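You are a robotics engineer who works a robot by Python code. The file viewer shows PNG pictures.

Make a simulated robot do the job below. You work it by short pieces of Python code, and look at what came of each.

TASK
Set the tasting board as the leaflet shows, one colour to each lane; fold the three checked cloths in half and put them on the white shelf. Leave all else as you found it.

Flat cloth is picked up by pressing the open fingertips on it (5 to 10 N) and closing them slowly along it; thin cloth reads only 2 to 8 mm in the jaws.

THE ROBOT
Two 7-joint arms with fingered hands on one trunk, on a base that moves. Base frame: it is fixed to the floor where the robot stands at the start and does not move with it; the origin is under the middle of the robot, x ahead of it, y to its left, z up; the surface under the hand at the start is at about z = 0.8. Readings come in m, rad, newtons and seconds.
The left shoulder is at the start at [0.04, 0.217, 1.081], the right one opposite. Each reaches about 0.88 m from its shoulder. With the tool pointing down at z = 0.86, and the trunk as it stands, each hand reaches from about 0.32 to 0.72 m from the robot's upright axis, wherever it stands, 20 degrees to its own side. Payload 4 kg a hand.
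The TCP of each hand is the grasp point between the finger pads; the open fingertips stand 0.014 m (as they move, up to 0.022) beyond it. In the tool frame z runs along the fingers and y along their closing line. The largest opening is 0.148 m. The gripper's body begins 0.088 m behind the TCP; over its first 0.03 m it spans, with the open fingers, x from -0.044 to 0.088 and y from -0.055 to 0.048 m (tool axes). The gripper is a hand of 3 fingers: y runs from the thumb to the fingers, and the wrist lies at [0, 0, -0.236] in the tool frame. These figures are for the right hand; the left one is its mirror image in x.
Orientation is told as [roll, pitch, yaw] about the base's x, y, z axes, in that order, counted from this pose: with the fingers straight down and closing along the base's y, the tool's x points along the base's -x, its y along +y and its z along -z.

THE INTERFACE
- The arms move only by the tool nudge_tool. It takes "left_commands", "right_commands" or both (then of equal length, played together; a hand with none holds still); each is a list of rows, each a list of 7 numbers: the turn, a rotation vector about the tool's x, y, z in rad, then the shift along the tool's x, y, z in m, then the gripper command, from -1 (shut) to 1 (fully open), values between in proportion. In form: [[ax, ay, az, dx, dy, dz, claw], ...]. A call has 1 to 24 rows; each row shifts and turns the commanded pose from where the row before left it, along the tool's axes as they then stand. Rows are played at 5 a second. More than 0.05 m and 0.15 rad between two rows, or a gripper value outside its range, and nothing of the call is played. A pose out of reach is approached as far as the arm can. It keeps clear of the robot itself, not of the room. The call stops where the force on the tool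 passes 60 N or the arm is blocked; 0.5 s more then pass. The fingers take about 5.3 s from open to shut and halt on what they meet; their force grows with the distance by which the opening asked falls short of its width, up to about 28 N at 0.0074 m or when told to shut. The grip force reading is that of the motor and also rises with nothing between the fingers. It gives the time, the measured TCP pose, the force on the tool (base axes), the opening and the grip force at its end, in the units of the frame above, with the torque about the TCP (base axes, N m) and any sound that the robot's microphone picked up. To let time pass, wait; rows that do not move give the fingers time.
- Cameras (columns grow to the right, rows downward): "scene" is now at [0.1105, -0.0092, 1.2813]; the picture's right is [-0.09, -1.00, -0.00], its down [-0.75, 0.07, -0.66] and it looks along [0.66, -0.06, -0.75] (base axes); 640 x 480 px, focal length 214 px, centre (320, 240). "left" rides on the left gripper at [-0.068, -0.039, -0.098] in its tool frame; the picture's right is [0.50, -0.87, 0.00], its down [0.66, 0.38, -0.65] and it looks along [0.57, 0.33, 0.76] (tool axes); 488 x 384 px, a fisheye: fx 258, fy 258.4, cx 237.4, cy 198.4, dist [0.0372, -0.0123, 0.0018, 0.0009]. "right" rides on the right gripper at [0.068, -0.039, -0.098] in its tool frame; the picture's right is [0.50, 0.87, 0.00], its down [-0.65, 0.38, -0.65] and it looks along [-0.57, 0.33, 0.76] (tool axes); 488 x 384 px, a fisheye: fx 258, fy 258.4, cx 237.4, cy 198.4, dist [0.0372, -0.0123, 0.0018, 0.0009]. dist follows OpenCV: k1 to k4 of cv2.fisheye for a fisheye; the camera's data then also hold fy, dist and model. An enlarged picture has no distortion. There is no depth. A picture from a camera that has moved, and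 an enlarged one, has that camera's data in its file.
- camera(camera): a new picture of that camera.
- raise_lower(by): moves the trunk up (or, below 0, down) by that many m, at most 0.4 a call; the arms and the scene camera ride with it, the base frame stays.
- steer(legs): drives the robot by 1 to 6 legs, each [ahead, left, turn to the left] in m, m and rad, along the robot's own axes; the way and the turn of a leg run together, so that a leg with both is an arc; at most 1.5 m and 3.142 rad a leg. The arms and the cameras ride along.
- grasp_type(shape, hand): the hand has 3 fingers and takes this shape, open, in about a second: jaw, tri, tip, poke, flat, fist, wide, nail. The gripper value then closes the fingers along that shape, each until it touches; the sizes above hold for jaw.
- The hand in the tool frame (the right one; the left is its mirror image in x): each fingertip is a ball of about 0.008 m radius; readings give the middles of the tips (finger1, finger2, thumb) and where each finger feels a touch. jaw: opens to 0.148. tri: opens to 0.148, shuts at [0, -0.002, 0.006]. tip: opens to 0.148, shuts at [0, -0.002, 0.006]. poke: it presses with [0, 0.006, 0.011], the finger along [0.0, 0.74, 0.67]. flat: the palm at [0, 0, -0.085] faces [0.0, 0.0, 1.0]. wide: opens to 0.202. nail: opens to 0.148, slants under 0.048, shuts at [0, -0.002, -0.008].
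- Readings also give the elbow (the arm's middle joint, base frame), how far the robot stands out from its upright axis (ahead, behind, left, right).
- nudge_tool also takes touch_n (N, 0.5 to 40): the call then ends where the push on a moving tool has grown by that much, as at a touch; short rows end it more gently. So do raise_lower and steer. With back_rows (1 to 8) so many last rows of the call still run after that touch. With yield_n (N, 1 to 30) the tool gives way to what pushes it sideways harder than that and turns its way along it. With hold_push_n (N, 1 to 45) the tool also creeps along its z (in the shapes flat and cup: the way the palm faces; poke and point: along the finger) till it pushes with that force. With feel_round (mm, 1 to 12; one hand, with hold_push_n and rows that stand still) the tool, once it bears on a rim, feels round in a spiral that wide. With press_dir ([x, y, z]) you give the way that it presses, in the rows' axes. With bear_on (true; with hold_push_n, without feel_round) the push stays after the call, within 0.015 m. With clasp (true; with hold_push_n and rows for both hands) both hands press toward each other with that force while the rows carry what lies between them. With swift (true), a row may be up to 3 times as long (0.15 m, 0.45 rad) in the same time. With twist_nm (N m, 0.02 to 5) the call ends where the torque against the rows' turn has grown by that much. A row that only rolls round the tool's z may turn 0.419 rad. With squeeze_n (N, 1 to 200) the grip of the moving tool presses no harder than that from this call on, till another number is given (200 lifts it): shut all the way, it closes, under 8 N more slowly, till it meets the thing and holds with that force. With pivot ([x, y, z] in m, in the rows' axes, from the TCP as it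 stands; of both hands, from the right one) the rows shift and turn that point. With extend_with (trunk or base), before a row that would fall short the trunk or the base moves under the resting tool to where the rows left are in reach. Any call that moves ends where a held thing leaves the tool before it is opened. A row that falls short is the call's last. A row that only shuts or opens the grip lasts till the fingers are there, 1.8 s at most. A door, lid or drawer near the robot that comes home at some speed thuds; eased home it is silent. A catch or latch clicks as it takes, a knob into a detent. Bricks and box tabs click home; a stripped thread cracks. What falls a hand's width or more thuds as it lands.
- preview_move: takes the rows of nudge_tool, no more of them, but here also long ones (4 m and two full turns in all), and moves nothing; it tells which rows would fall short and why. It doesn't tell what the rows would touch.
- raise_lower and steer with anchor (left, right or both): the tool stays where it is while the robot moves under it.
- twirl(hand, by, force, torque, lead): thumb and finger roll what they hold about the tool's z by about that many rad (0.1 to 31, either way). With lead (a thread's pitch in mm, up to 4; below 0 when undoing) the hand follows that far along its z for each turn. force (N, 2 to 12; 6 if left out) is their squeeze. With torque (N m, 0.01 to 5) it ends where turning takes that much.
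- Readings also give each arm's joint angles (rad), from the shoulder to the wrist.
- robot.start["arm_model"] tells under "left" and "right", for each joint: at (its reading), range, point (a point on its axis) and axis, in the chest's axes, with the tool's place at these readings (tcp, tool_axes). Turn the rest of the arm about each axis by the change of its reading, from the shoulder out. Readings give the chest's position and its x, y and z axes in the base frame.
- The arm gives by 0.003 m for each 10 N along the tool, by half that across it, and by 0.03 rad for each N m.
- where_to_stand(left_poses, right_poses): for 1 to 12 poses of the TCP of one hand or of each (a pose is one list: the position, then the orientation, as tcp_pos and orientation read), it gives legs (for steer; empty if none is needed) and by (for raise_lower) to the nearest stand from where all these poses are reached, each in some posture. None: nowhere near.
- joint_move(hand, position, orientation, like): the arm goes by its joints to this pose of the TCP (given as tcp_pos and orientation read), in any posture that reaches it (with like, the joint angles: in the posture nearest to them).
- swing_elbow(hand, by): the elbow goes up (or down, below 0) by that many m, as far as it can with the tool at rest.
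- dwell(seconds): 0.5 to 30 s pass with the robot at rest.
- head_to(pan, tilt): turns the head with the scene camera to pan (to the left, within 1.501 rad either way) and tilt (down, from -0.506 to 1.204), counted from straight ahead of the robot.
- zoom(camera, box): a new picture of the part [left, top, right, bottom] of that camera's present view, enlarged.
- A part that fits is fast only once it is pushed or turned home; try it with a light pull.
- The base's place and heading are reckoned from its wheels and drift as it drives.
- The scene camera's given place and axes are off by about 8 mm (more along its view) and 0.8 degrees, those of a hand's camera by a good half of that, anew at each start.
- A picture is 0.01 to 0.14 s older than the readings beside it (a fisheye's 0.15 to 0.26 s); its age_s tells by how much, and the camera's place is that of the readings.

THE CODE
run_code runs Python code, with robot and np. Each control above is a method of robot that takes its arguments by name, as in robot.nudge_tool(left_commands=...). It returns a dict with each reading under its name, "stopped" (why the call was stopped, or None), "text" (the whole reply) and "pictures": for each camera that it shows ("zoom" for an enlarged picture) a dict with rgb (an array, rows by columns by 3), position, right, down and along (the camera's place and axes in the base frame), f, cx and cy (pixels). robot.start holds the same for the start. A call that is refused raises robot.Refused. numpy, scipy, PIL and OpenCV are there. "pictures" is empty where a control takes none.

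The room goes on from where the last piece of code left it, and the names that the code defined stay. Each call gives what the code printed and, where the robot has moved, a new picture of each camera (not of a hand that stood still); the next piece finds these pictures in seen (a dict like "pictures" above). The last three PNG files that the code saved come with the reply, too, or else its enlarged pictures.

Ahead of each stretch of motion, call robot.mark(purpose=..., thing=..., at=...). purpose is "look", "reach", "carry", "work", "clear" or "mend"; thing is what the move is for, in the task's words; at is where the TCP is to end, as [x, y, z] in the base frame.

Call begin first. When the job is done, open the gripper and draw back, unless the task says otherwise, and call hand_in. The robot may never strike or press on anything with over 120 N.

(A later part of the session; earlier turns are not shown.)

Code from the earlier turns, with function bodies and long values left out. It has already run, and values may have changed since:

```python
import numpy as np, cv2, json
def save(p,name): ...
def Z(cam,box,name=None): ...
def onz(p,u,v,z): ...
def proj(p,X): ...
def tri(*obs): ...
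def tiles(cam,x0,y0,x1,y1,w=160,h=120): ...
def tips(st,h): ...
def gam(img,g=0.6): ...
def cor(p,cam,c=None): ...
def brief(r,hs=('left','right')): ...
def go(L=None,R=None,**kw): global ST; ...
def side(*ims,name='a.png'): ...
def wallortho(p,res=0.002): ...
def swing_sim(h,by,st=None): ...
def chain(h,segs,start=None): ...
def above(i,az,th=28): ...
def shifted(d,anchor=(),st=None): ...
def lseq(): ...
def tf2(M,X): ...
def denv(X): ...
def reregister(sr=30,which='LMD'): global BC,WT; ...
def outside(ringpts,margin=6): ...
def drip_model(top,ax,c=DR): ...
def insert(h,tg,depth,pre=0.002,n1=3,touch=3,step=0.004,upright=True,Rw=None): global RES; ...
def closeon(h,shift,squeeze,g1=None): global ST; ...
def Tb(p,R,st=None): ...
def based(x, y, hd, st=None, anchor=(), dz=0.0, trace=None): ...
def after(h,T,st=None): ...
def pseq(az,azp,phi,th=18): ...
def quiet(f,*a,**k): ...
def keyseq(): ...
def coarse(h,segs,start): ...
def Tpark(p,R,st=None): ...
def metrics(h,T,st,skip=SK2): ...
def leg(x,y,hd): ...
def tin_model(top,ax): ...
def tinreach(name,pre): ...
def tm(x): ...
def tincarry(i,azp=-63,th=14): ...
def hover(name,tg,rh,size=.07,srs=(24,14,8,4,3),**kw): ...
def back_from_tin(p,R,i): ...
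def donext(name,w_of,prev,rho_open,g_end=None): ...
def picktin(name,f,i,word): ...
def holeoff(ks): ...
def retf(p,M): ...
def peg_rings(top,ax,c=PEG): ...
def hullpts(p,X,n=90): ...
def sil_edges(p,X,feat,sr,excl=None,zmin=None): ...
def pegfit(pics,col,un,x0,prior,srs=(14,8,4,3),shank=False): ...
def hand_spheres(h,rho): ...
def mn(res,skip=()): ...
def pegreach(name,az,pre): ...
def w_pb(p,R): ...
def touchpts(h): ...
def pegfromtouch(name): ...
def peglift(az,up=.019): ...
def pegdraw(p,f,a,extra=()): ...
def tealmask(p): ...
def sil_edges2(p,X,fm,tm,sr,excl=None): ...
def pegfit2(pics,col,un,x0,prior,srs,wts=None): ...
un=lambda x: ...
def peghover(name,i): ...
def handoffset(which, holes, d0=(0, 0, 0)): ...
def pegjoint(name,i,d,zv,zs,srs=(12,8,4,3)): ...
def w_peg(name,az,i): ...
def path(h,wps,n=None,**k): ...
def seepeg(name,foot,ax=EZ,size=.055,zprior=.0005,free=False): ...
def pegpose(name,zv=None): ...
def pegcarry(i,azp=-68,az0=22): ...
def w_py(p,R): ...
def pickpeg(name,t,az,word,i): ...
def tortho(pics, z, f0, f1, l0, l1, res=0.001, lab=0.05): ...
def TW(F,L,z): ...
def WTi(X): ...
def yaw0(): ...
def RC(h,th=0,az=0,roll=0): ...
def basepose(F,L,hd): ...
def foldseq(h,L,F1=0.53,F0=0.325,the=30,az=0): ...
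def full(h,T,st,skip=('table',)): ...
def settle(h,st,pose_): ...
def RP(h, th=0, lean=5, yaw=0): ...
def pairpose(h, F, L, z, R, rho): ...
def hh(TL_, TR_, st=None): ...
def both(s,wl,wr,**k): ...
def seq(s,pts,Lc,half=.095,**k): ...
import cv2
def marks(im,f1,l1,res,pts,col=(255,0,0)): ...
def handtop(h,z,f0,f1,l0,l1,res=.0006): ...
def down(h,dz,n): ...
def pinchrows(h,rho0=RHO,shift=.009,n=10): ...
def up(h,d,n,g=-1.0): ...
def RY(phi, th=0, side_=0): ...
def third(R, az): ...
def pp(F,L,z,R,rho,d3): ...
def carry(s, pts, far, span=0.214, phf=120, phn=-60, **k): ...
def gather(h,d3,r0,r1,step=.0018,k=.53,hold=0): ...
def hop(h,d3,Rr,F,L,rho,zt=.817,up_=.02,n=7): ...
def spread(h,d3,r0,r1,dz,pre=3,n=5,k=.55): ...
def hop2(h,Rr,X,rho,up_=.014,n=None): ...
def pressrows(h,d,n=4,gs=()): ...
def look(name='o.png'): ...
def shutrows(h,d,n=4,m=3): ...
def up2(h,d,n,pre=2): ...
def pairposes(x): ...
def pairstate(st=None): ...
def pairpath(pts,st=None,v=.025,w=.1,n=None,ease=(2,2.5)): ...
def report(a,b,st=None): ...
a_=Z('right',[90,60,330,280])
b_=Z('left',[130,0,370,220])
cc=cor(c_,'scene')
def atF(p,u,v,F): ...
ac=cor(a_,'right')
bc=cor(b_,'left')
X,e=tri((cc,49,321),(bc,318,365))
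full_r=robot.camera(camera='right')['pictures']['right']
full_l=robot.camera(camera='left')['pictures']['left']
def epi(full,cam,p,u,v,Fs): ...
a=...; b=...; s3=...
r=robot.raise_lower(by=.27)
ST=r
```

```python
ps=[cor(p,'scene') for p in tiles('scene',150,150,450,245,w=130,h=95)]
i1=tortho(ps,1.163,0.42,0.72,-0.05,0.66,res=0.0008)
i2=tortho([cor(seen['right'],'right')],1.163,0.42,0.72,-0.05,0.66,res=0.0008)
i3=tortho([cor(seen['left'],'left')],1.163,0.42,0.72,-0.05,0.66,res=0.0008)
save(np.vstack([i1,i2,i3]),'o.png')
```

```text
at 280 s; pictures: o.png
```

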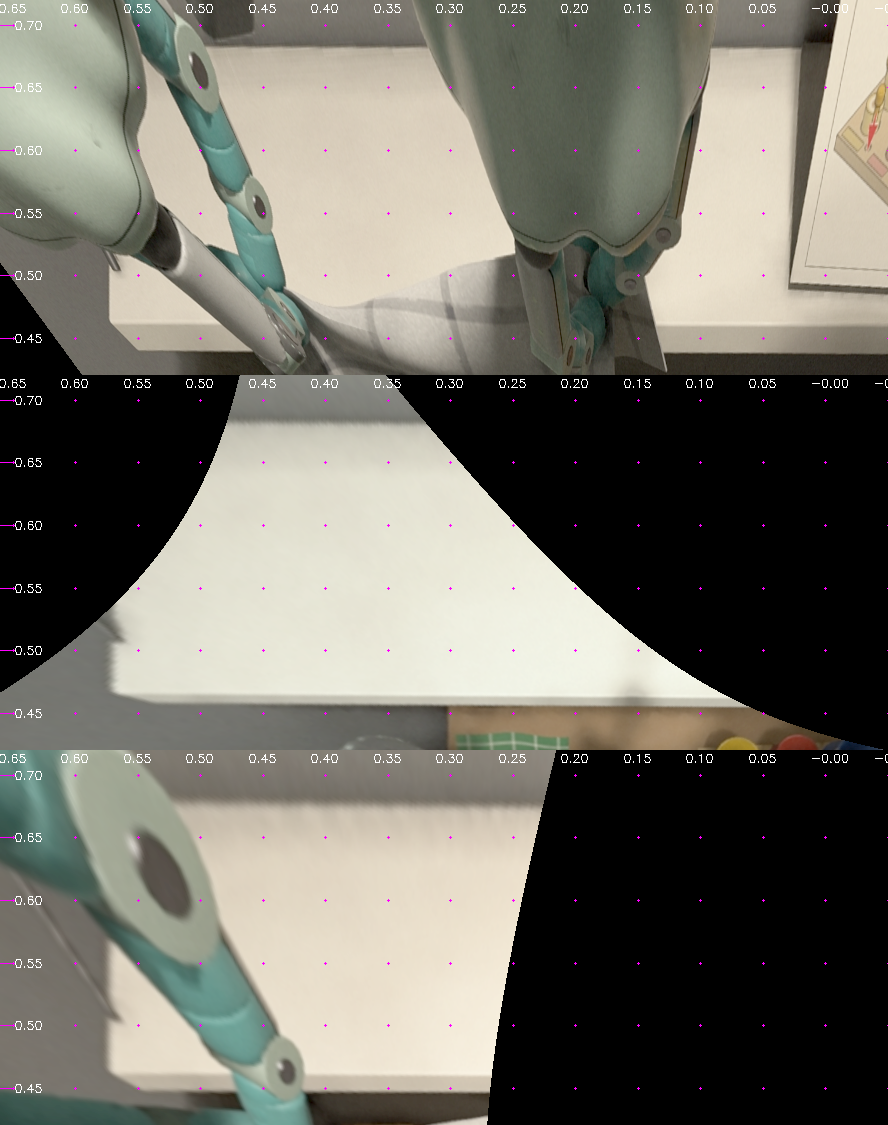

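```python
a,b=pairpath([(.385,.25,1.312,-90,35,35),(.50,.23,1.335,-90,43,43),(.63,.218,1.325,-90,45,45,.196)],v=.032);report(a,b)
r=go(L=a,R=b)
Z('scene',[200,90,400,240],'z.png')
```

```text
12 rows; L j4 0.43 q4 0.91-2.08 err 0.000 [(0.0267, 'wall', 'f0'), (0.0841, 'lwall', 'elbow'), (0.1235, 'shelf', 'f0')] 
   R j5 0.30 q4 1.23-2.03 err 0.000 [(0.0237, 'leaflet', 'fore'), (0.0295, 'wall', 'f2'), (0.1239, 'shelf', 'f2')] 
   hands (0.049, 'cam', 'palm', 7) max step [0.036, 0.046, 0.036, 0.046]
left err mm [-0.1 -1.1  1.4] rot [-0.001 -0.003 -0.003]
right err mm [-1.2 -2.3  0.5] rot [ 0.001 -0.002 -0.004]
t 283.8 stopped None
  left [0.6614, 0.2395, 1.3264] [0.717, -0.363, -1.3] F [0.0, 0.8, 0.0] w 0.0126 gf 9.9 elb [0.265, 0.408, 1.417] q [2.049, 0.168, -1.691, 0.934, -1.991, 1.363, -2.382]
  right [0.6383, 0.0436, 1.3255] [-0.716, 0.361, 1.841] F [0.9, 2.2, -0.6] w 0.0148 gf 9.3 elb [0.309, -0.151, 1.405] q [2.019, 0.351, -1.548, 1.251, -2.503, 1.82, -0.012]
  > left joints allow a turn about the tool's z of: [0.524, -5.76]
  > right joints allow a turn about the tool's z of: [3.142, -3.142]
  > stops so far: 1
at 284 s; pictures: scene, right, left, z.png
```

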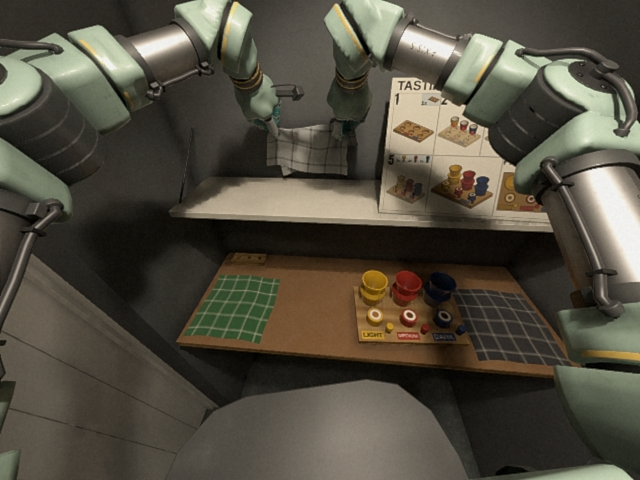

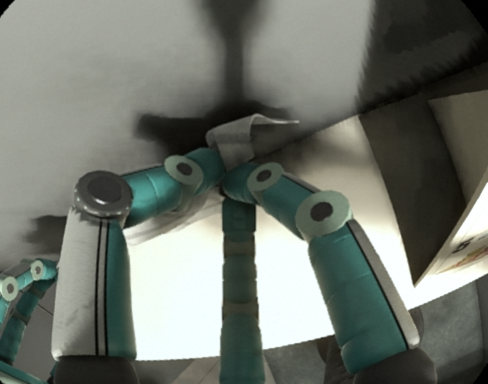

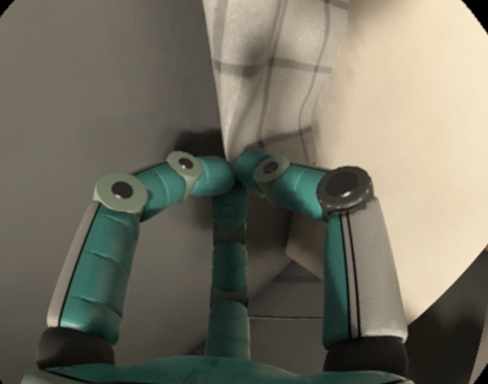

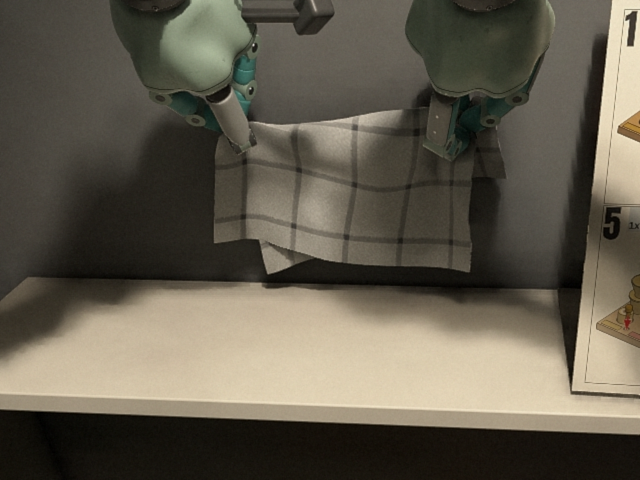

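```python
a,b=pairpath([(.605,.218,1.305,-91,45,45),(.54,.218,1.255,-95,45,45)],v=.016,ease=(2,1.5));report(a,b)
r=go(L=a,R=b)
Z('scene',[220,120,390,247],'z.png')
```

```text
10 rows; L j2 0.57 q4 0.93-1.57 err 0.000 [(0.0269, 'wall', 'f0'), (0.0631, 'lwall', 'elbow'), (0.0659, 'shelf', 'f2')] 
   R j5 0.24 q4 1.25-1.80 err 0.000 [(0.0234, 'leaflet', 'fore'), (0.0304, 'wall', 'f2'), (0.0651, 'shelf', 'f1')] 
   hands (0.054, 'cam', 'palm', 0) max step [0.014, 0.015, 0.015, 0.015]
left err mm [-1.3  1.2  0.2] rot [0.002 0.006 0.004]
right err mm [-0.4  0.4  0. ] rot [-0.001  0.001 -0.002]
t 286.7 stopped None
  left [0.5794, 0.2513, 1.2552] [0.731, -0.3, -1.36] F [0.3, 1.2, 0.2] w 0.0126 gf 9.7 elb [0.241, 0.492, 1.408] q [2.058, 0.407, -1.759, 1.567, -2.175, 1.349, -2.023]
  right [0.5411, 0.0571, 1.255] [-0.735, 0.304, 1.775] F [0.6, 2.1, -0.3] w 0.0148 gf 9.8 elb [0.303, -0.194, 1.394] q [2.011, 0.469, -1.609, 1.801, -2.578, 1.951, 0.431]
  > left joints allow a turn about the tool's z of: [1.047, -5.411]
  > right joints allow a turn about the tool's z of: [2.793, -3.84]
  > stops so far: 1
at 287 s; pictures: scene, right, left, z.png
```

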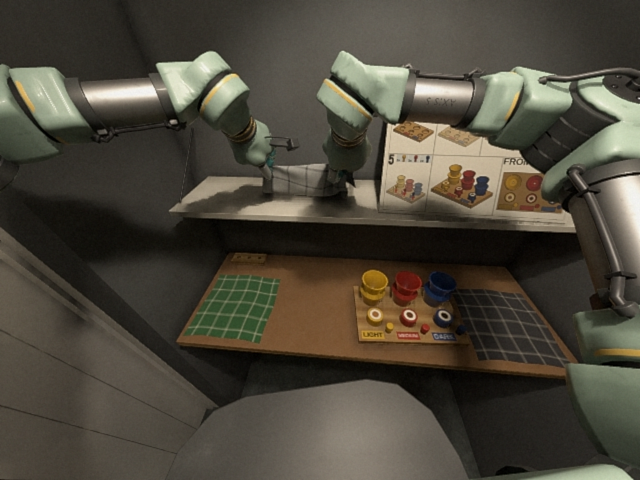

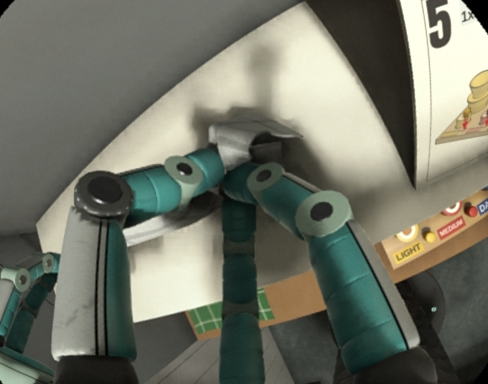

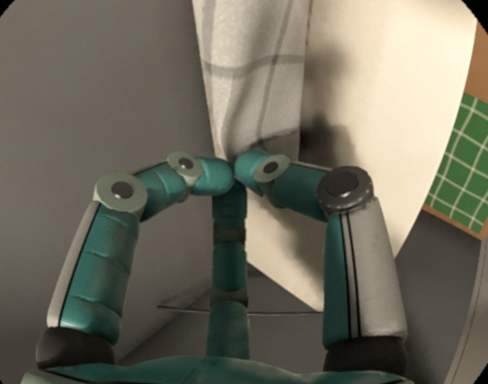

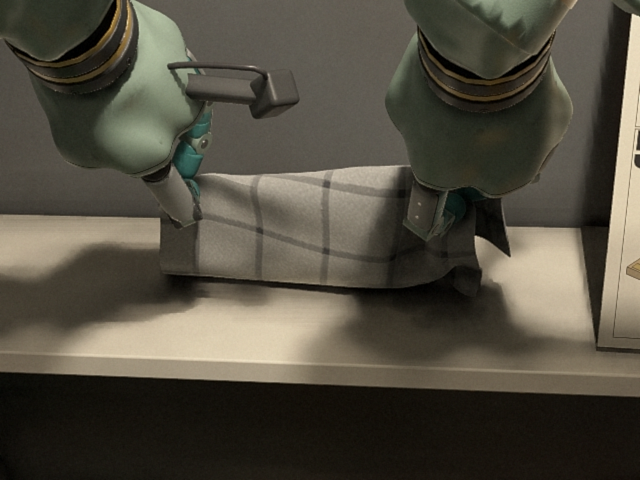

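```python
c_=Z('scene',[310,160,370,205]);a_=Z('right',[190,90,320,220]);side(gam(c_['rgb']),gam(a_['rgb']),name='a.png')
```

```text
at 287 s; pictures: a.png
```

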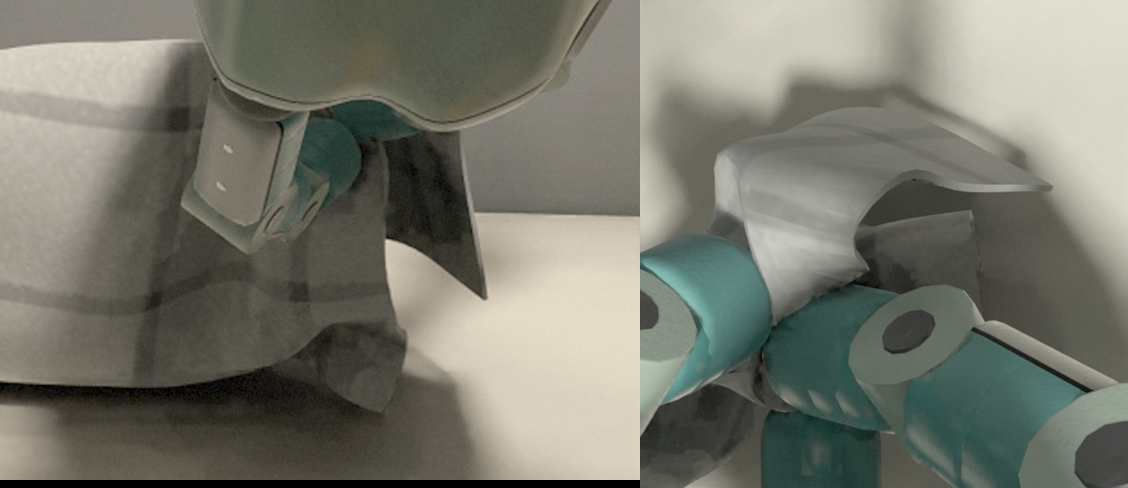

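```python
a,b=pairpath([(.487,.218,1.243,-98,45,45)],v=.014,ease=(2,1.5));report(a,b)
r=go(L=a,R=b)
c_=Z('scene',[235,140,385,252]);a_=Z('right',[170,70,340,240]);side(gam(c_['rgb']),gam(a_['rgb']),name='a.png')
```

```text
7 rows; L j5 0.63 q4 1.56-1.79 err 0.000 [(0.0536, 'shelf', 'f2'), (0.0629, 'lwall', 'elbow'), (0.1106, 'wall', 'f0')] 
   R j5 0.26 q4 1.80-2.01 err 0.000 [(0.0372, 'leaflet', 'cam'), (0.0556, 'shelf', 'f1'), (0.1279, 'wall', 'f2')] 
   hands (0.056, 'cam', 'palm', 0) max step [0.009, 0.01, 0.011, 0.01]
left err mm [ 0.1  0.4 -0.7] rot [-0.007 -0.004 -0.001]
right err mm [-0.3  0.8  0.3] rot [-0.002  0.005 -0.001]
t 288.8 stopped None
  left [0.5332, 0.2556, 1.2423] [0.751, -0.276, -1.407] F [0.1, 1.2, -0.2] w 0.0126 gf 10.1 elb [0.224, 0.519, 1.412] q [2.089, 0.487, -1.777, 1.799, -2.243, 1.375, -1.922]
  right [0.4834, 0.0643, 1.2433] [-0.742, 0.269, 1.737] F [1.1, 2.1, -1.2] w 0.0148 gf 10.1 elb [0.298, -0.196, 1.402] q [2.039, 0.475, -1.6, 2.009, -2.595, 2.068, 0.606]
  > left joints allow a turn about the tool's z of: [1.222, -5.411]
  > right joints allow a turn about the tool's z of: [2.618, -4.189]
  > stops so far: 1
at 289 s; pictures: scene, right, left, a.png
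```

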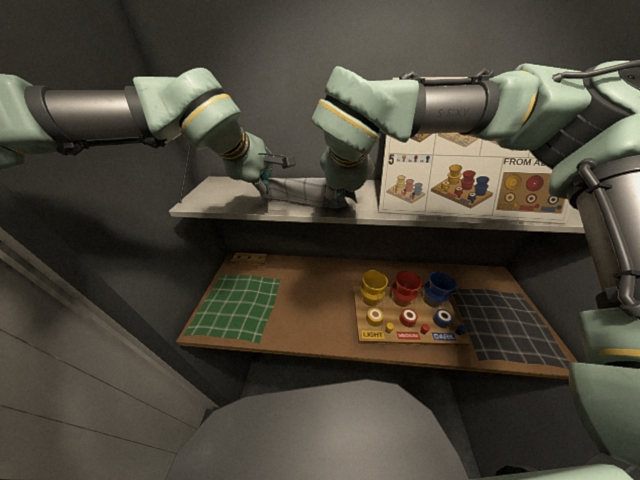

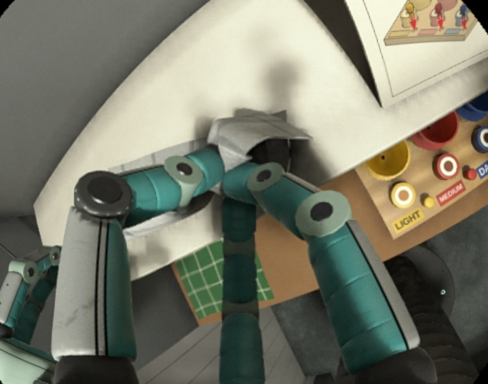

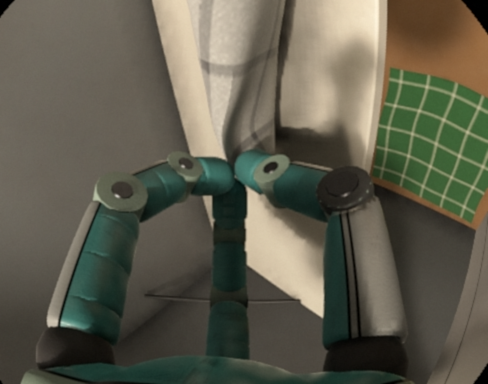

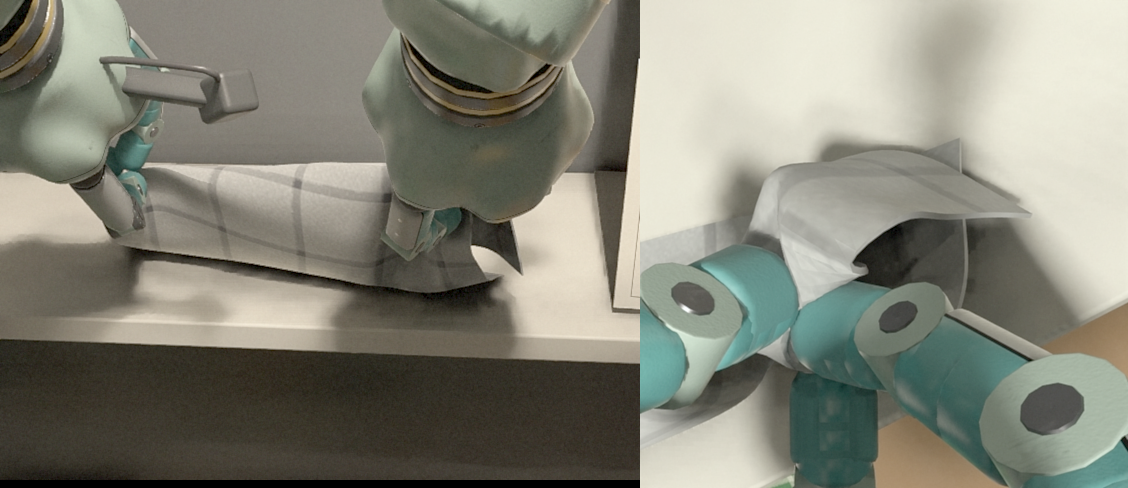

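```python
ac=cor(a_,'right');cc=cor(c_,'scene')
X,e=tri((cc,502,277),(ac,320,140));print('bottom right',np.round(WTi(X),3),e)
X,e=tri((cc,522,275),(ac,390,212));print('top right',np.round(WTi(X),3),e)
print(WTi(onz(ac,320,140,1.165)),WTi(onz(cc,502,277,1.165)))
for h in ('left','right'): print(h,np.round(WTi(tips(ST,h)),4).tolist())
a2=Z('right',[60,110,260,260]);b2=Z('left',[150,0,350,220]);side(gam(b2['rgb']),gam(a2['rgb']),name='b.png')
i2=tortho([cor(robot.camera(camera='right')['pictures']['right'],'right')],1.165,0.42,0.70,0.03,0.42,res=0.0006)
save(i2,'o.png')
```

```text
bottom right [0.526 0.092 1.162] [0.001, 0.001]
top right [0.491 0.084 1.185] [0.0006, 0.0006]
[0.5249 0.0909 1.165 ] [0.5218 0.0934 1.165 ]
left [[0.5055, 0.3132, 1.2439], [0.5038, 0.3237, 1.2407], [0.4948, 0.3105, 1.2308]]
right [[0.4783, 0.1218, 1.2408], [0.4695, 0.1309, 1.2319], [0.4879, 0.1275, 1.2527]]
at 289 s; pictures: b.png, o.png
```

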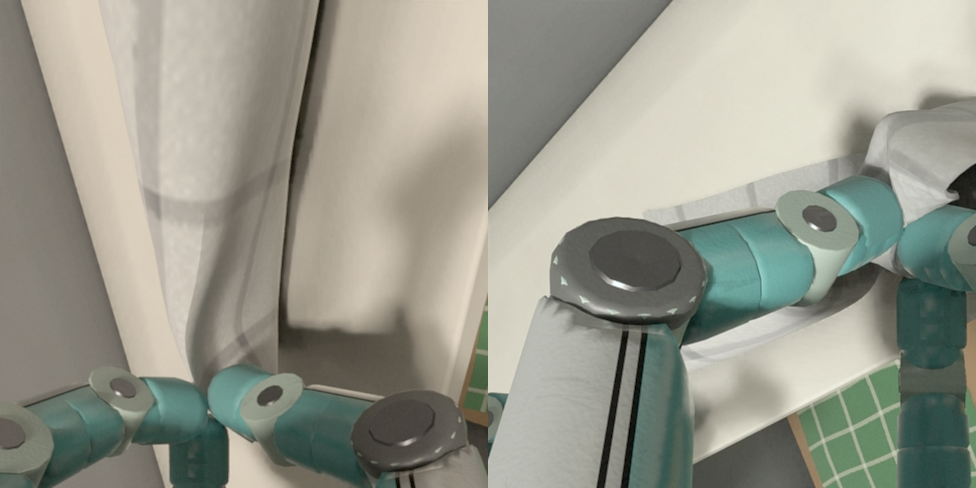

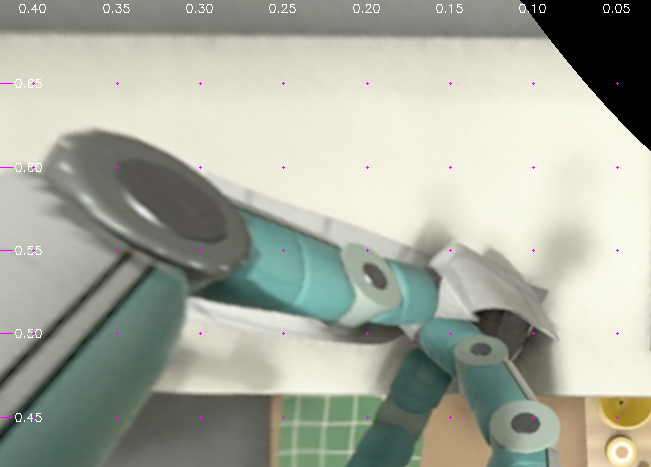

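```python
def corners(name='a.png'):
    global cc,ac,bc
    c_=Z('scene',[235,140,385,252]);a_=Z('right',[120,40,360,280]);side(gam(c_['rgb']),gam(a_['rgb']),name=name);ac=cor(a_,'right');cc=cor(c_,'scene')
    save(tortho([cor(robot.camera(camera='right')['pictures']['right'],'right')],1.165,0.42,0.70,0.03,0.42,res=0.0006),'o.png')
a,b=pairpath([(.535,.218,1.240,-91,45,45)],v=.014,ease=(2,1.5));report(a,b)
r=go(L=a,R=b);corners()
```

```text
7 rows; L j5 0.63 q4 1.64-1.79 err 0.000 [(0.0514, 'shelf', 'f2'), (0.0592, 'lwall', 'elbow'), (0.1202, 'wall', 'f0')] 
   R j5 0.27 q4 1.81-2.00 err 0.000 [(0.039, 'leaflet', 'cam'), (0.049, 'shelf', 'f1'), (0.1261, 'wall', 'f2')] 
   hands (0.055, 'cam', 'palm', 6) max step [0.007, 0.022, 0.011, 0.023]
left err mm [-0.1 -1.3  0. ] rot [ 0.005  0.004 -0.005]
right err mm [ 0.4 -0.4  0.6] rot [ 0.006 -0.01  -0.001]
t 290.6 stopped None
  left [0.5689, 0.2507, 1.24] [0.716, -0.344, -1.314] F [-0.2, 1.1, 0.1] w 0.0126 gf 9.7 elb [0.241, 0.5, 1.401] q [2.04, 0.429, -1.759, 1.639, -2.218, 1.354, -1.904]
  right [0.5437, 0.0556, 1.2406] [-0.73, 0.347, 1.827] F [0.8, 2.1, -0.5] w 0.0148 gf 10.4 elb [0.304, -0.198, 1.388] q [1.995, 0.482, -1.637, 1.829, -2.588, 1.913, 0.412]
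  > left joints allow a turn about the tool's z of: [1.222, -5.411]
  > right joints allow a turn about the tool's z of: [2.793, -3.84]
  > stops so far: 1
at 291 s; pictures: scene, right, left, a.png, o.png
```

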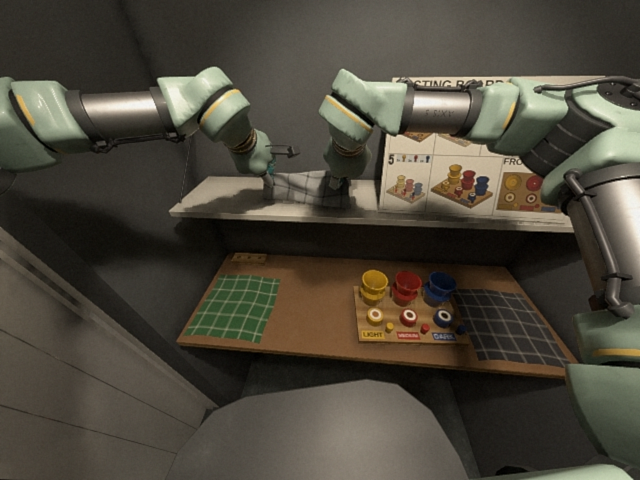

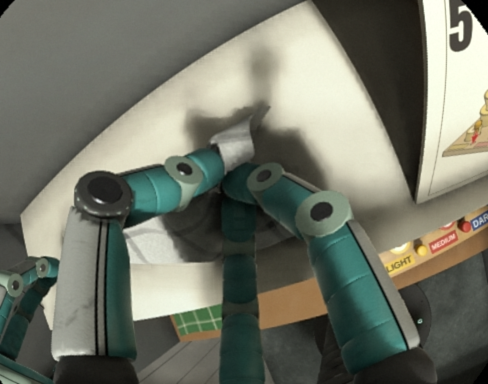

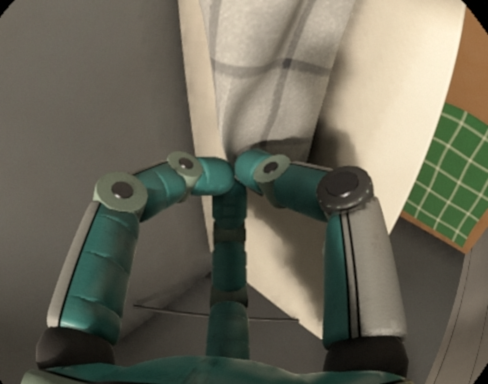

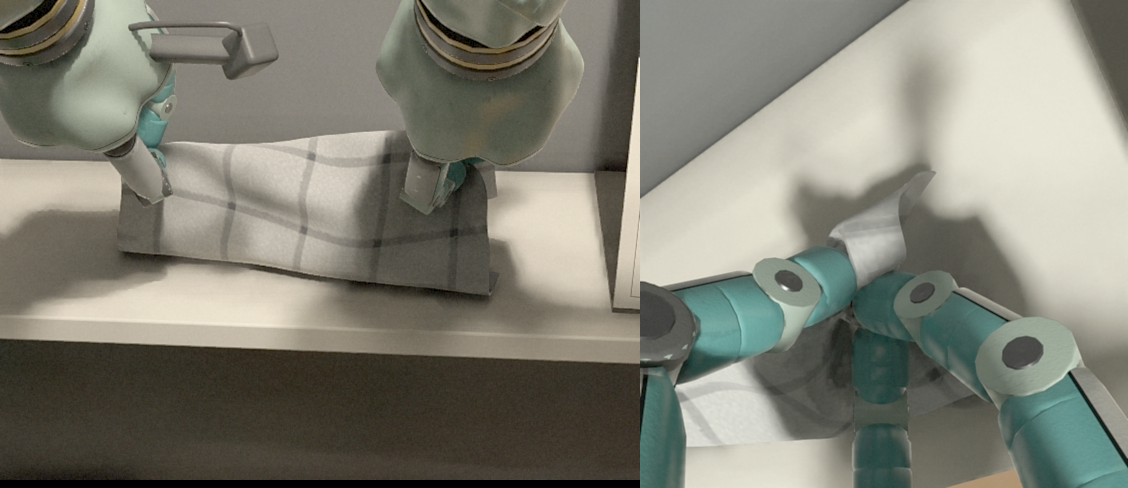

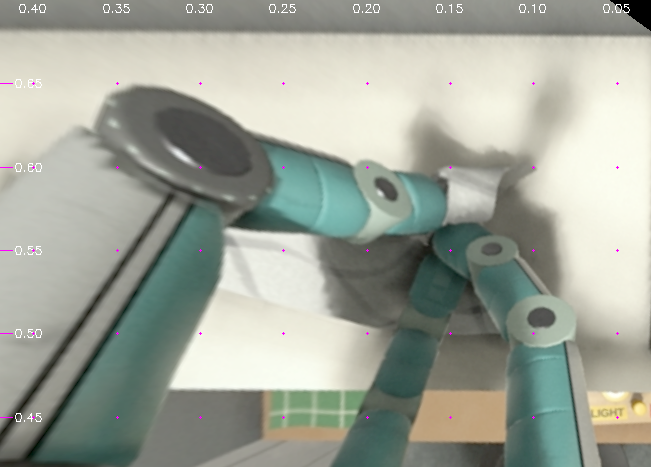

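```python
a,b=pairpath([(.57,.225,1.29,-90,47,47),(.632,.238,1.328,-90,50,50),(.645,.238,1.315,-90,50,50),(.612,.238,1.295,-91,49,49),(.578,.238,1.255,-94,47,47)],v=.016);report(a,b)
robot.mark(purpose='mend',thing='white checked cloth',at=[float(x) for x in b[-1][0]])
r=go(L=a,R=b);corners()
```

```text
18 rows; L j2 0.63 q4 1.01-1.64 err 0.000 [(0.0152, 'wall', 'f0'), (0.0514, 'shelf', 'f2'), (0.0595, 'lwall', 'elbow')] 
   R j5 0.27 q4 1.26-1.83 err 0.000 [(0.016, 'wall', 'f2'), (0.0303, 'leaflet', 'fore'), (0.0494, 'shelf', 'f1')] 
   hands (0.053, 'cam', 'palm', 7) max step [0.018, 0.019, 0.019, 0.019]
left err mm [0.6 1.  0.2] rot [ 0.001 -0.003  0.006]
right err mm [ 0.1  0.5 -0.9] rot [-0.001  0.006  0.005]
t 295.1 stopped None
  left [0.6196, 0.2667, 1.2552] [0.77, -0.326, -1.358] F [0.1, 1.0, 0.0] w 0.0126 gf 10.1 elb [0.251, 0.489, 1.392] q [1.998, 0.393, -1.737, 1.431, -2.19, 1.283, -2.082]
  right [0.5833, 0.0728, 1.2541] [-0.761, 0.326, 1.786] F [1.0, 2.1, -0.9] w 0.0148 gf 10.1 elb [0.31, -0.171, 1.395] q [2.004, 0.403, -1.669, 1.642, -2.55, 1.813, 0.417]
  > left joints allow a turn about the tool's z of: [1.047, -5.585]
  > right joints allow a turn about the tool's z of: [2.793, -3.84]
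  > stops so far: 1
at 295 s; pictures: scene, right, left, a.png, o.png
```

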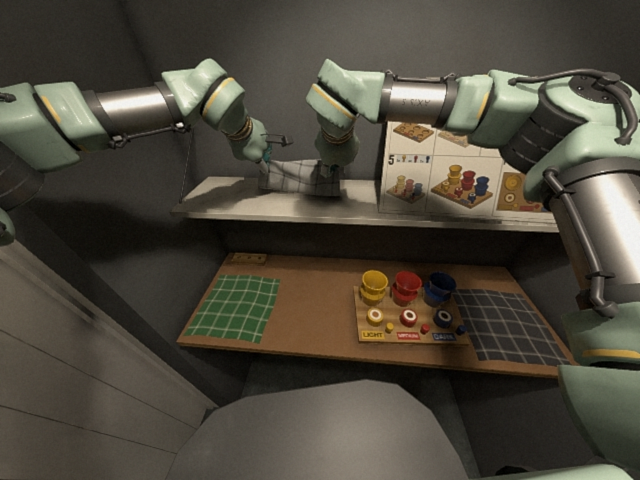

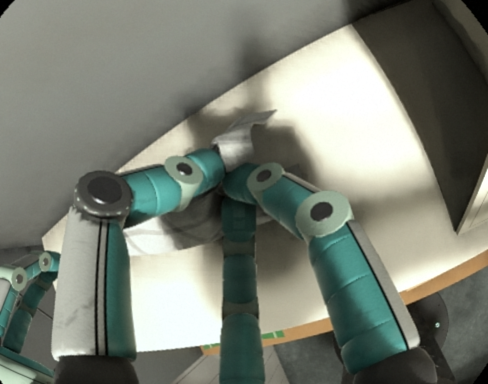

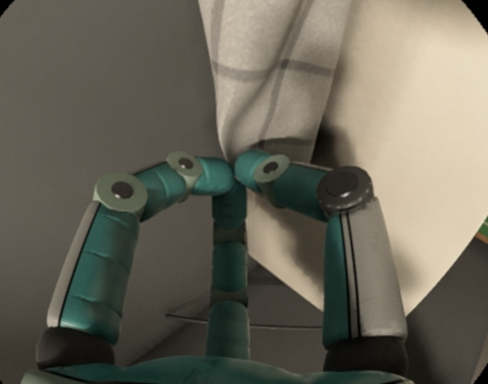

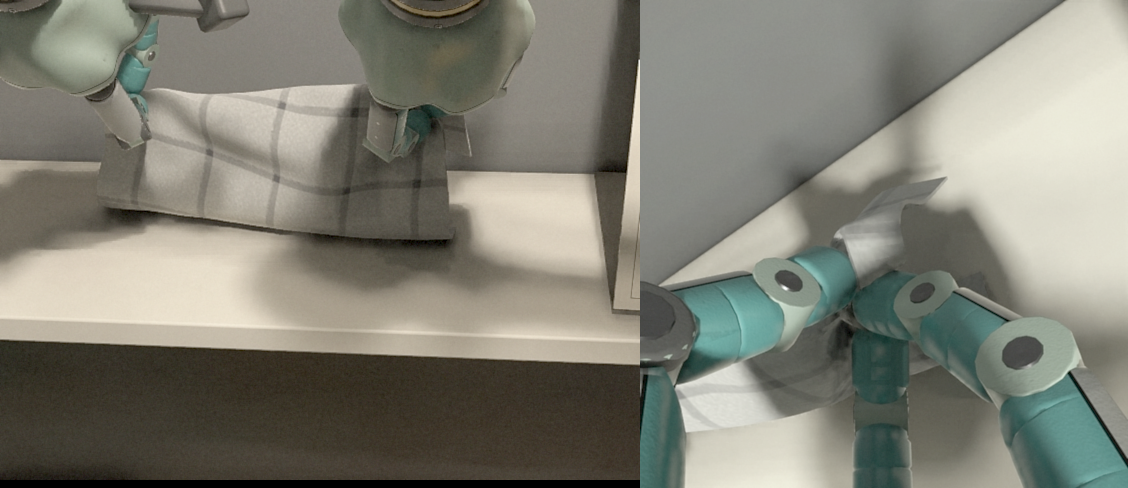

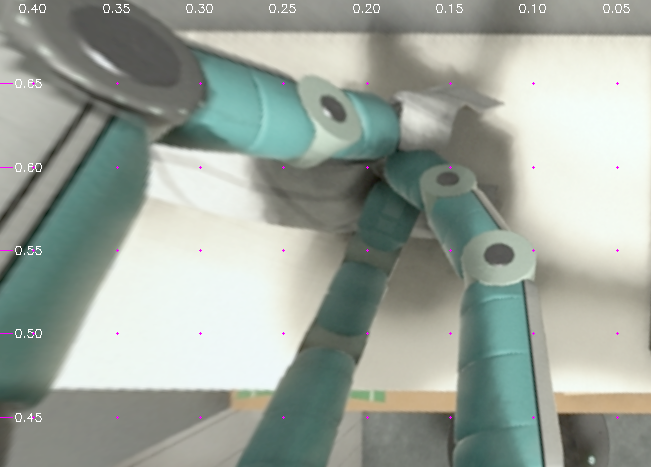

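```python
X,e=tri((cc,470,156),(ac,306,178));print('top right',np.round(WTi(X),3),e)
c2=Z('scene',[320,170,360,200]);a2=Z('right',[250,130,330,210]);side(gam(c2['rgb']),gam(a2['rgb']),name='b.png')
c3=Z('scene',[245,165,285,195]);b3=Z('left',[200,80,340,220]);side(gam(c3['rgb']),gam(b3['rgb']),name='c.png')
print([np.round(WTi(onz(cc,*uv,1.165)),3) for uv in ((452,239),(98,205),(455,228))])
```

```text
top right [0.621 0.114 1.201] [0.0003, 0.0003]
[array([0.57 , 0.125, 1.165]), array([0.606, 0.377, 1.165]), array([0.586, 0.123, 1.165])]
at 295 s; pictures: b.png, c.png
```

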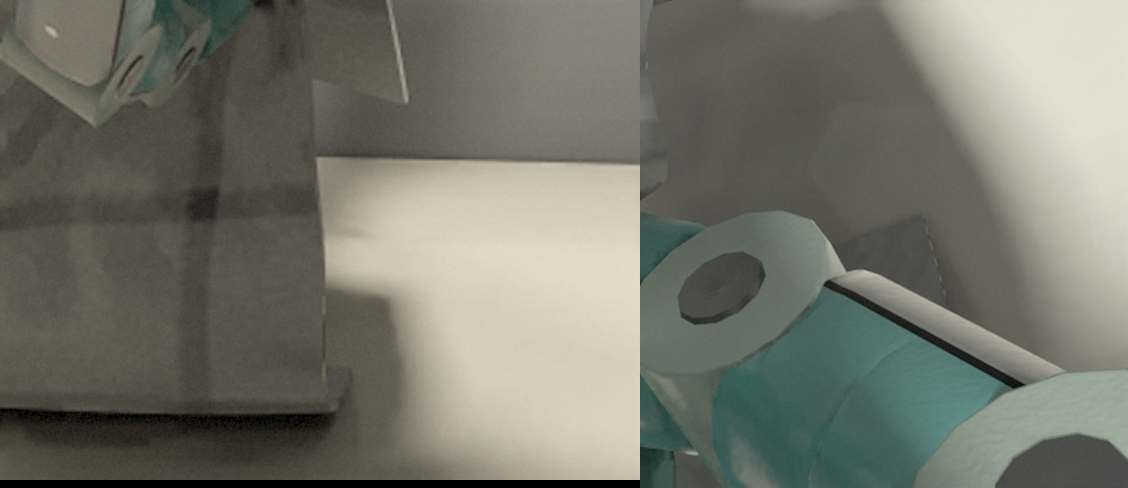

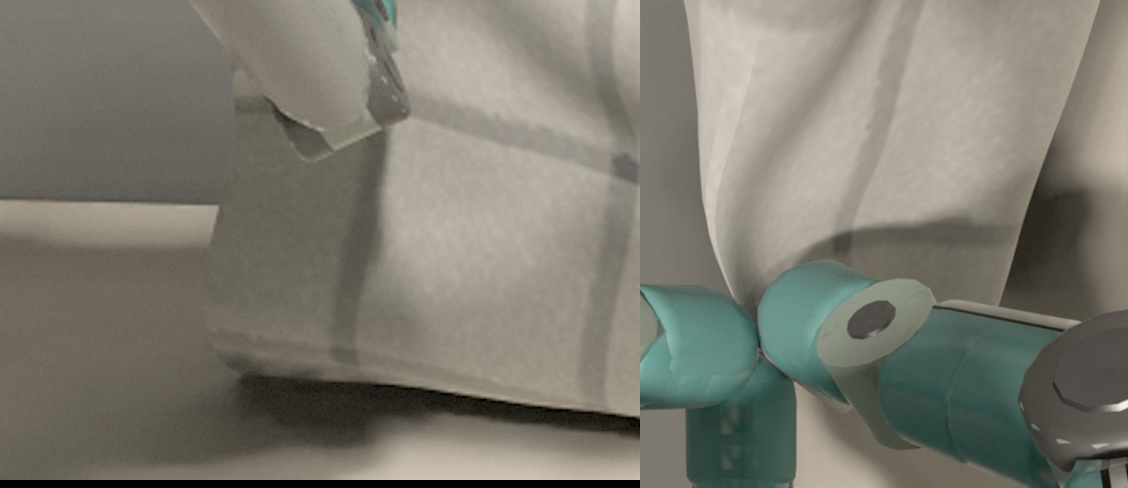

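```python
a,b=pairpath([(.545,.243,1.222,-89,43,43,.203),(.513,.246,1.198,-85,38,38,.207)],v=.012);report(a,b)
robot.mark(purpose='carry',thing='white checked cloth',at=[float(x) for x in b[-1][0]])
r=go(L=a,R=b);corners()
```

```text
11 rows; L j5 0.66 q4 1.43-1.73 err 0.000 [(0.0112, 'shelf', 'f2'), (0.0492, 'lwall', 'elbow'), (0.0734, 'wall', 'f0')] 
   R j5 0.32 q4 1.64-1.77 err 0.000 [(0.0097, 'shelf', 'f1'), (0.0609, 'leaflet', 'cam'), (0.0882, 'wall', 'f2')] 
   hands (0.055, 'cam', 'palm', 0) max step [0.011, 0.028, 0.009, 0.029]
left err mm [-0.4 -1.1  0.1] rot [ 0.001 -0.001 -0.003]
right err mm [ 0.1 -0.3  0.2] rot [-0.006 -0.002 -0.004]
t 298.6 stopped None
  left [0.5397, 0.2866, 1.1981] [0.571, -0.361, -1.183] F [0.5, 0.9, 0.3] w 0.0126 gf 9.3 elb [0.231, 0.533, 1.382] q [1.993, 0.529, -1.756, 1.733, -2.189, 1.407, -1.854]
  right [0.5349, 0.0805, 1.1982] [-0.569, 0.367, 1.958] F [0.7, 1.5, -1.0] w 0.0148 gf 10.0 elb [0.314, -0.173, 1.384] q [1.972, 0.412, -1.695, 1.766, -2.461, 1.854, 0.361]
  > left joints allow a turn about the tool's z of: [1.222, -5.411]
  > right joints allow a turn about the tool's z of: [2.967, -3.665]
  > stops so far: 1
at 299 s; pictures: scene, right, left, a.png, o.png
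```

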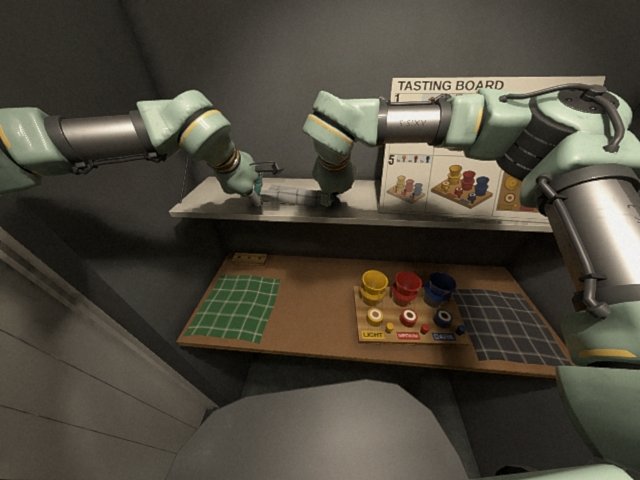

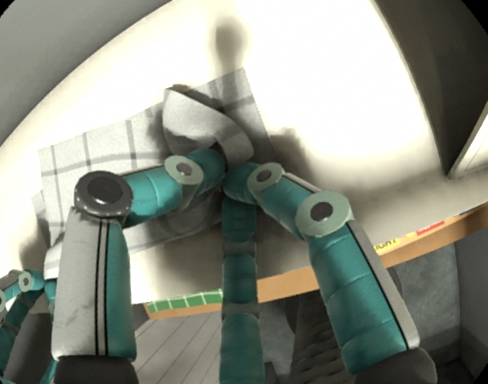

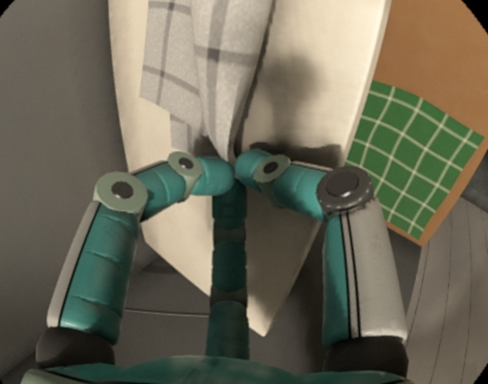

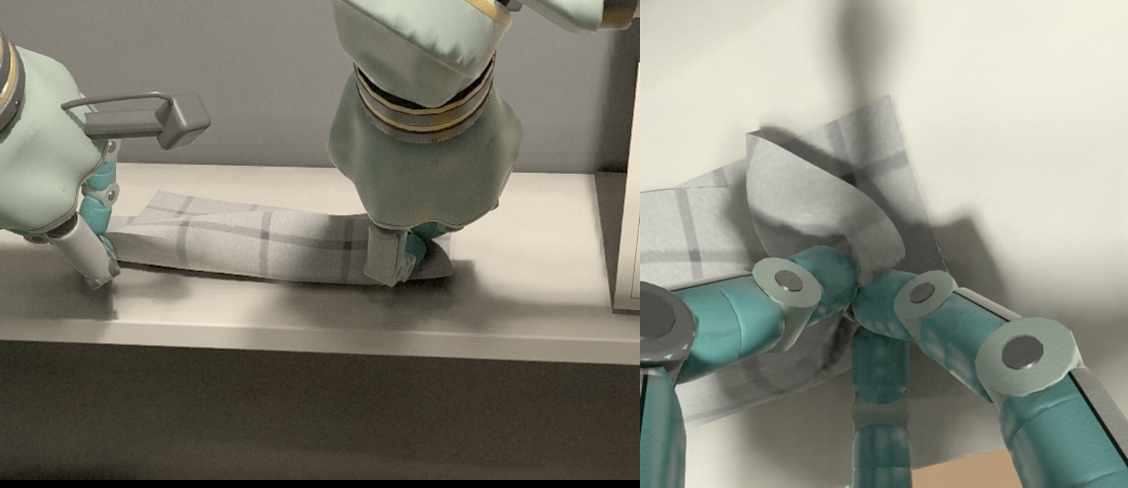

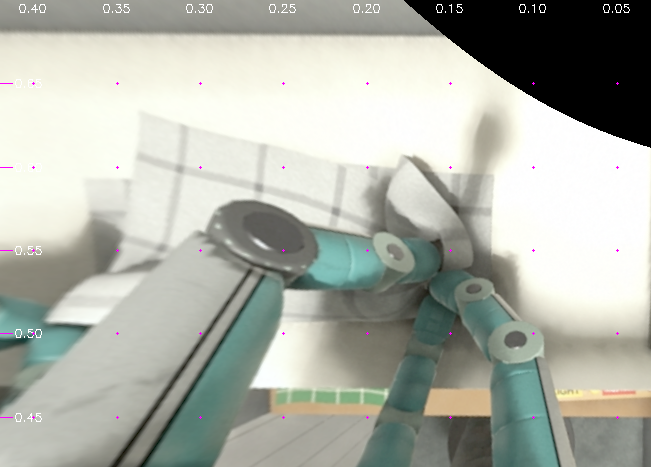

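```python
a2=Z('right',[140,50,290,200]);c2=Z('scene',[300,175,360,220]);side(gam(a2['rgb']),gam(c2['rgb']),name='b.png')
b2=Z('left',[110,0,300,190]);save(gam(b2['rgb']),'c.png')
for h in ('left','right'): print(h,np.round(WTi(tips(ST,h)),4).tolist())
print(WTi(cor(a2,'right')['position']))
```

```text
left [[0.5091, 0.3457, 1.1995], [0.5052, 0.3553, 1.1952], [0.4988, 0.341, 1.1893]]
right [[0.5271, 0.1441, 1.1949], [0.5162, 0.1514, 1.1871], [0.5367, 0.1531, 1.2046]]
[0.5188 0.112  1.3153]
at 299 s; pictures: b.png, c.png
```

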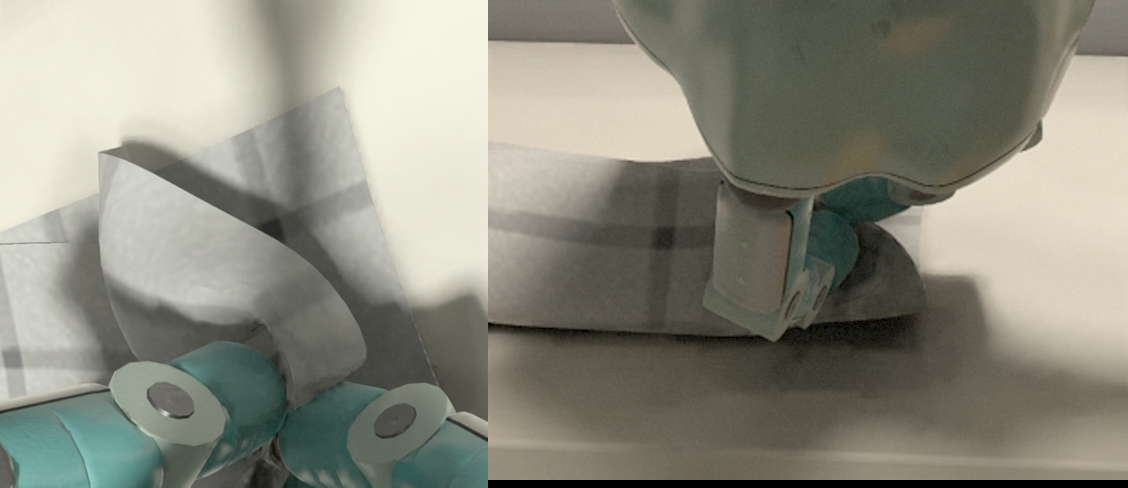

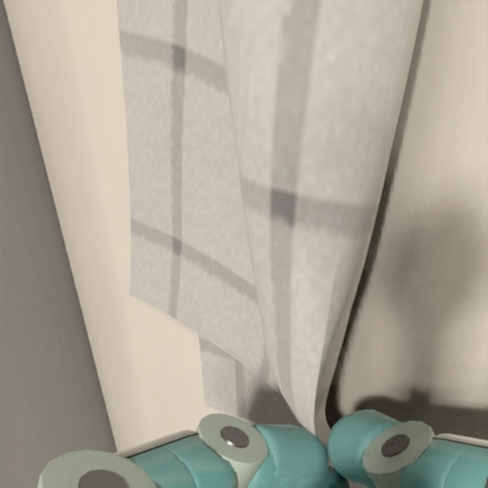

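```python
a3=Z('right',[150,75,260,185]);g=a3['rgb'].astype(float).mean(2);g=cv2.GaussianBlur(g,(0,0),1.5)
hp=g/cv2.GaussianBlur(g,(0,0),25);im=np.clip((hp-1)*900+128,0,255).astype(np.uint8)
side(cv2.resize(a3['rgb'],None,fx=1.5,fy=1.5),cv2.resize(np.dstack([im]*3),None,fx=1.5,fy=1.5),name='b.png')
b3=Z('left',[130,0,230,60]);save(gam(b3['rgb']),'c.png')
```

```text
at 299 s; pictures: b.png, c.png
```

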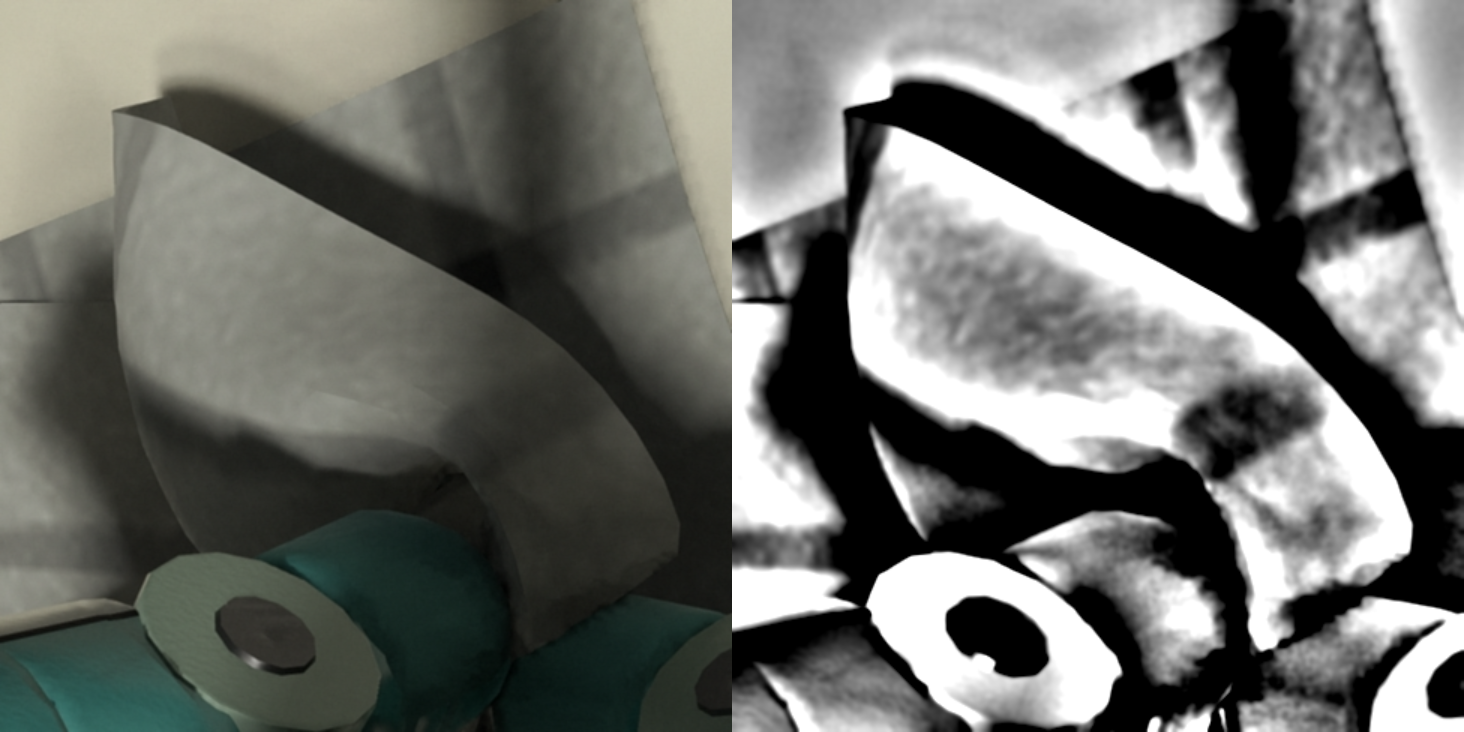

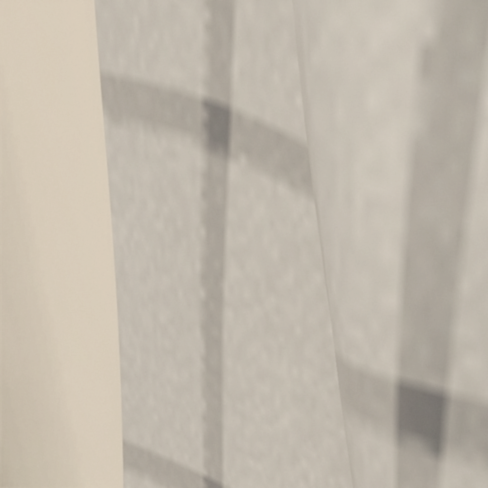

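```python
a,b=pairpath([(.503,.247,1.186,-80,24,24,.211)],v=.01);report(a,b)
r=go(L=a,R=b);corners()
```

```text
5 rows; L j5 0.68 q4 1.57-1.73 err 0.000 [(0.0023, 'shelf', 'f2'), (0.0505, 'lwall', 'elbow'), (0.148, 'wall', 'f0')] 
   R j5 0.40 q4 1.55-1.76 err 0.000 [(0.0009, 'shelf', 'f1'), (0.0471, 'leaflet', 'fore'), (0.1147, 'wall', 'cam')] 
   hands (0.061, 'cam', 'palm', 0) max step [0.008, 0.093, 0.004, 0.094]
left err mm [0.  0.4 0.1] rot [-0.003  0.004 -0.002]
right err mm [-0.5  0.4 -0.1] rot [0.005 0.001 0.002]
t 300.1 stopped None
  left [0.5211, 0.2921, 1.1861] [0.323, -0.265, -1.03] F [0.2, 0.4, 0.4] w 0.0126 gf 9.9 elb [0.2391, 0.515, 1.39] q [2.009, 0.473, -1.768, 1.567, -1.965, 1.56, -2.012]
  right [0.5336, 0.0815, 1.1859] [-0.33, 0.26, 2.114] F [0.2, 1.2, -0.3] w 0.0148 gf 10.0 elb [0.318, -0.164, 1.379] q [1.951, 0.387, -1.667, 1.555, -2.222, 1.859, 0.072]
  > left joints allow a turn about the tool's z of: [1.047, -5.411]
  > right joints allow a turn about the tool's z of: [3.316, -3.142]
  > stops so far: 1
at 300 s; pictures: scene, right, left, a.png, o.png
```

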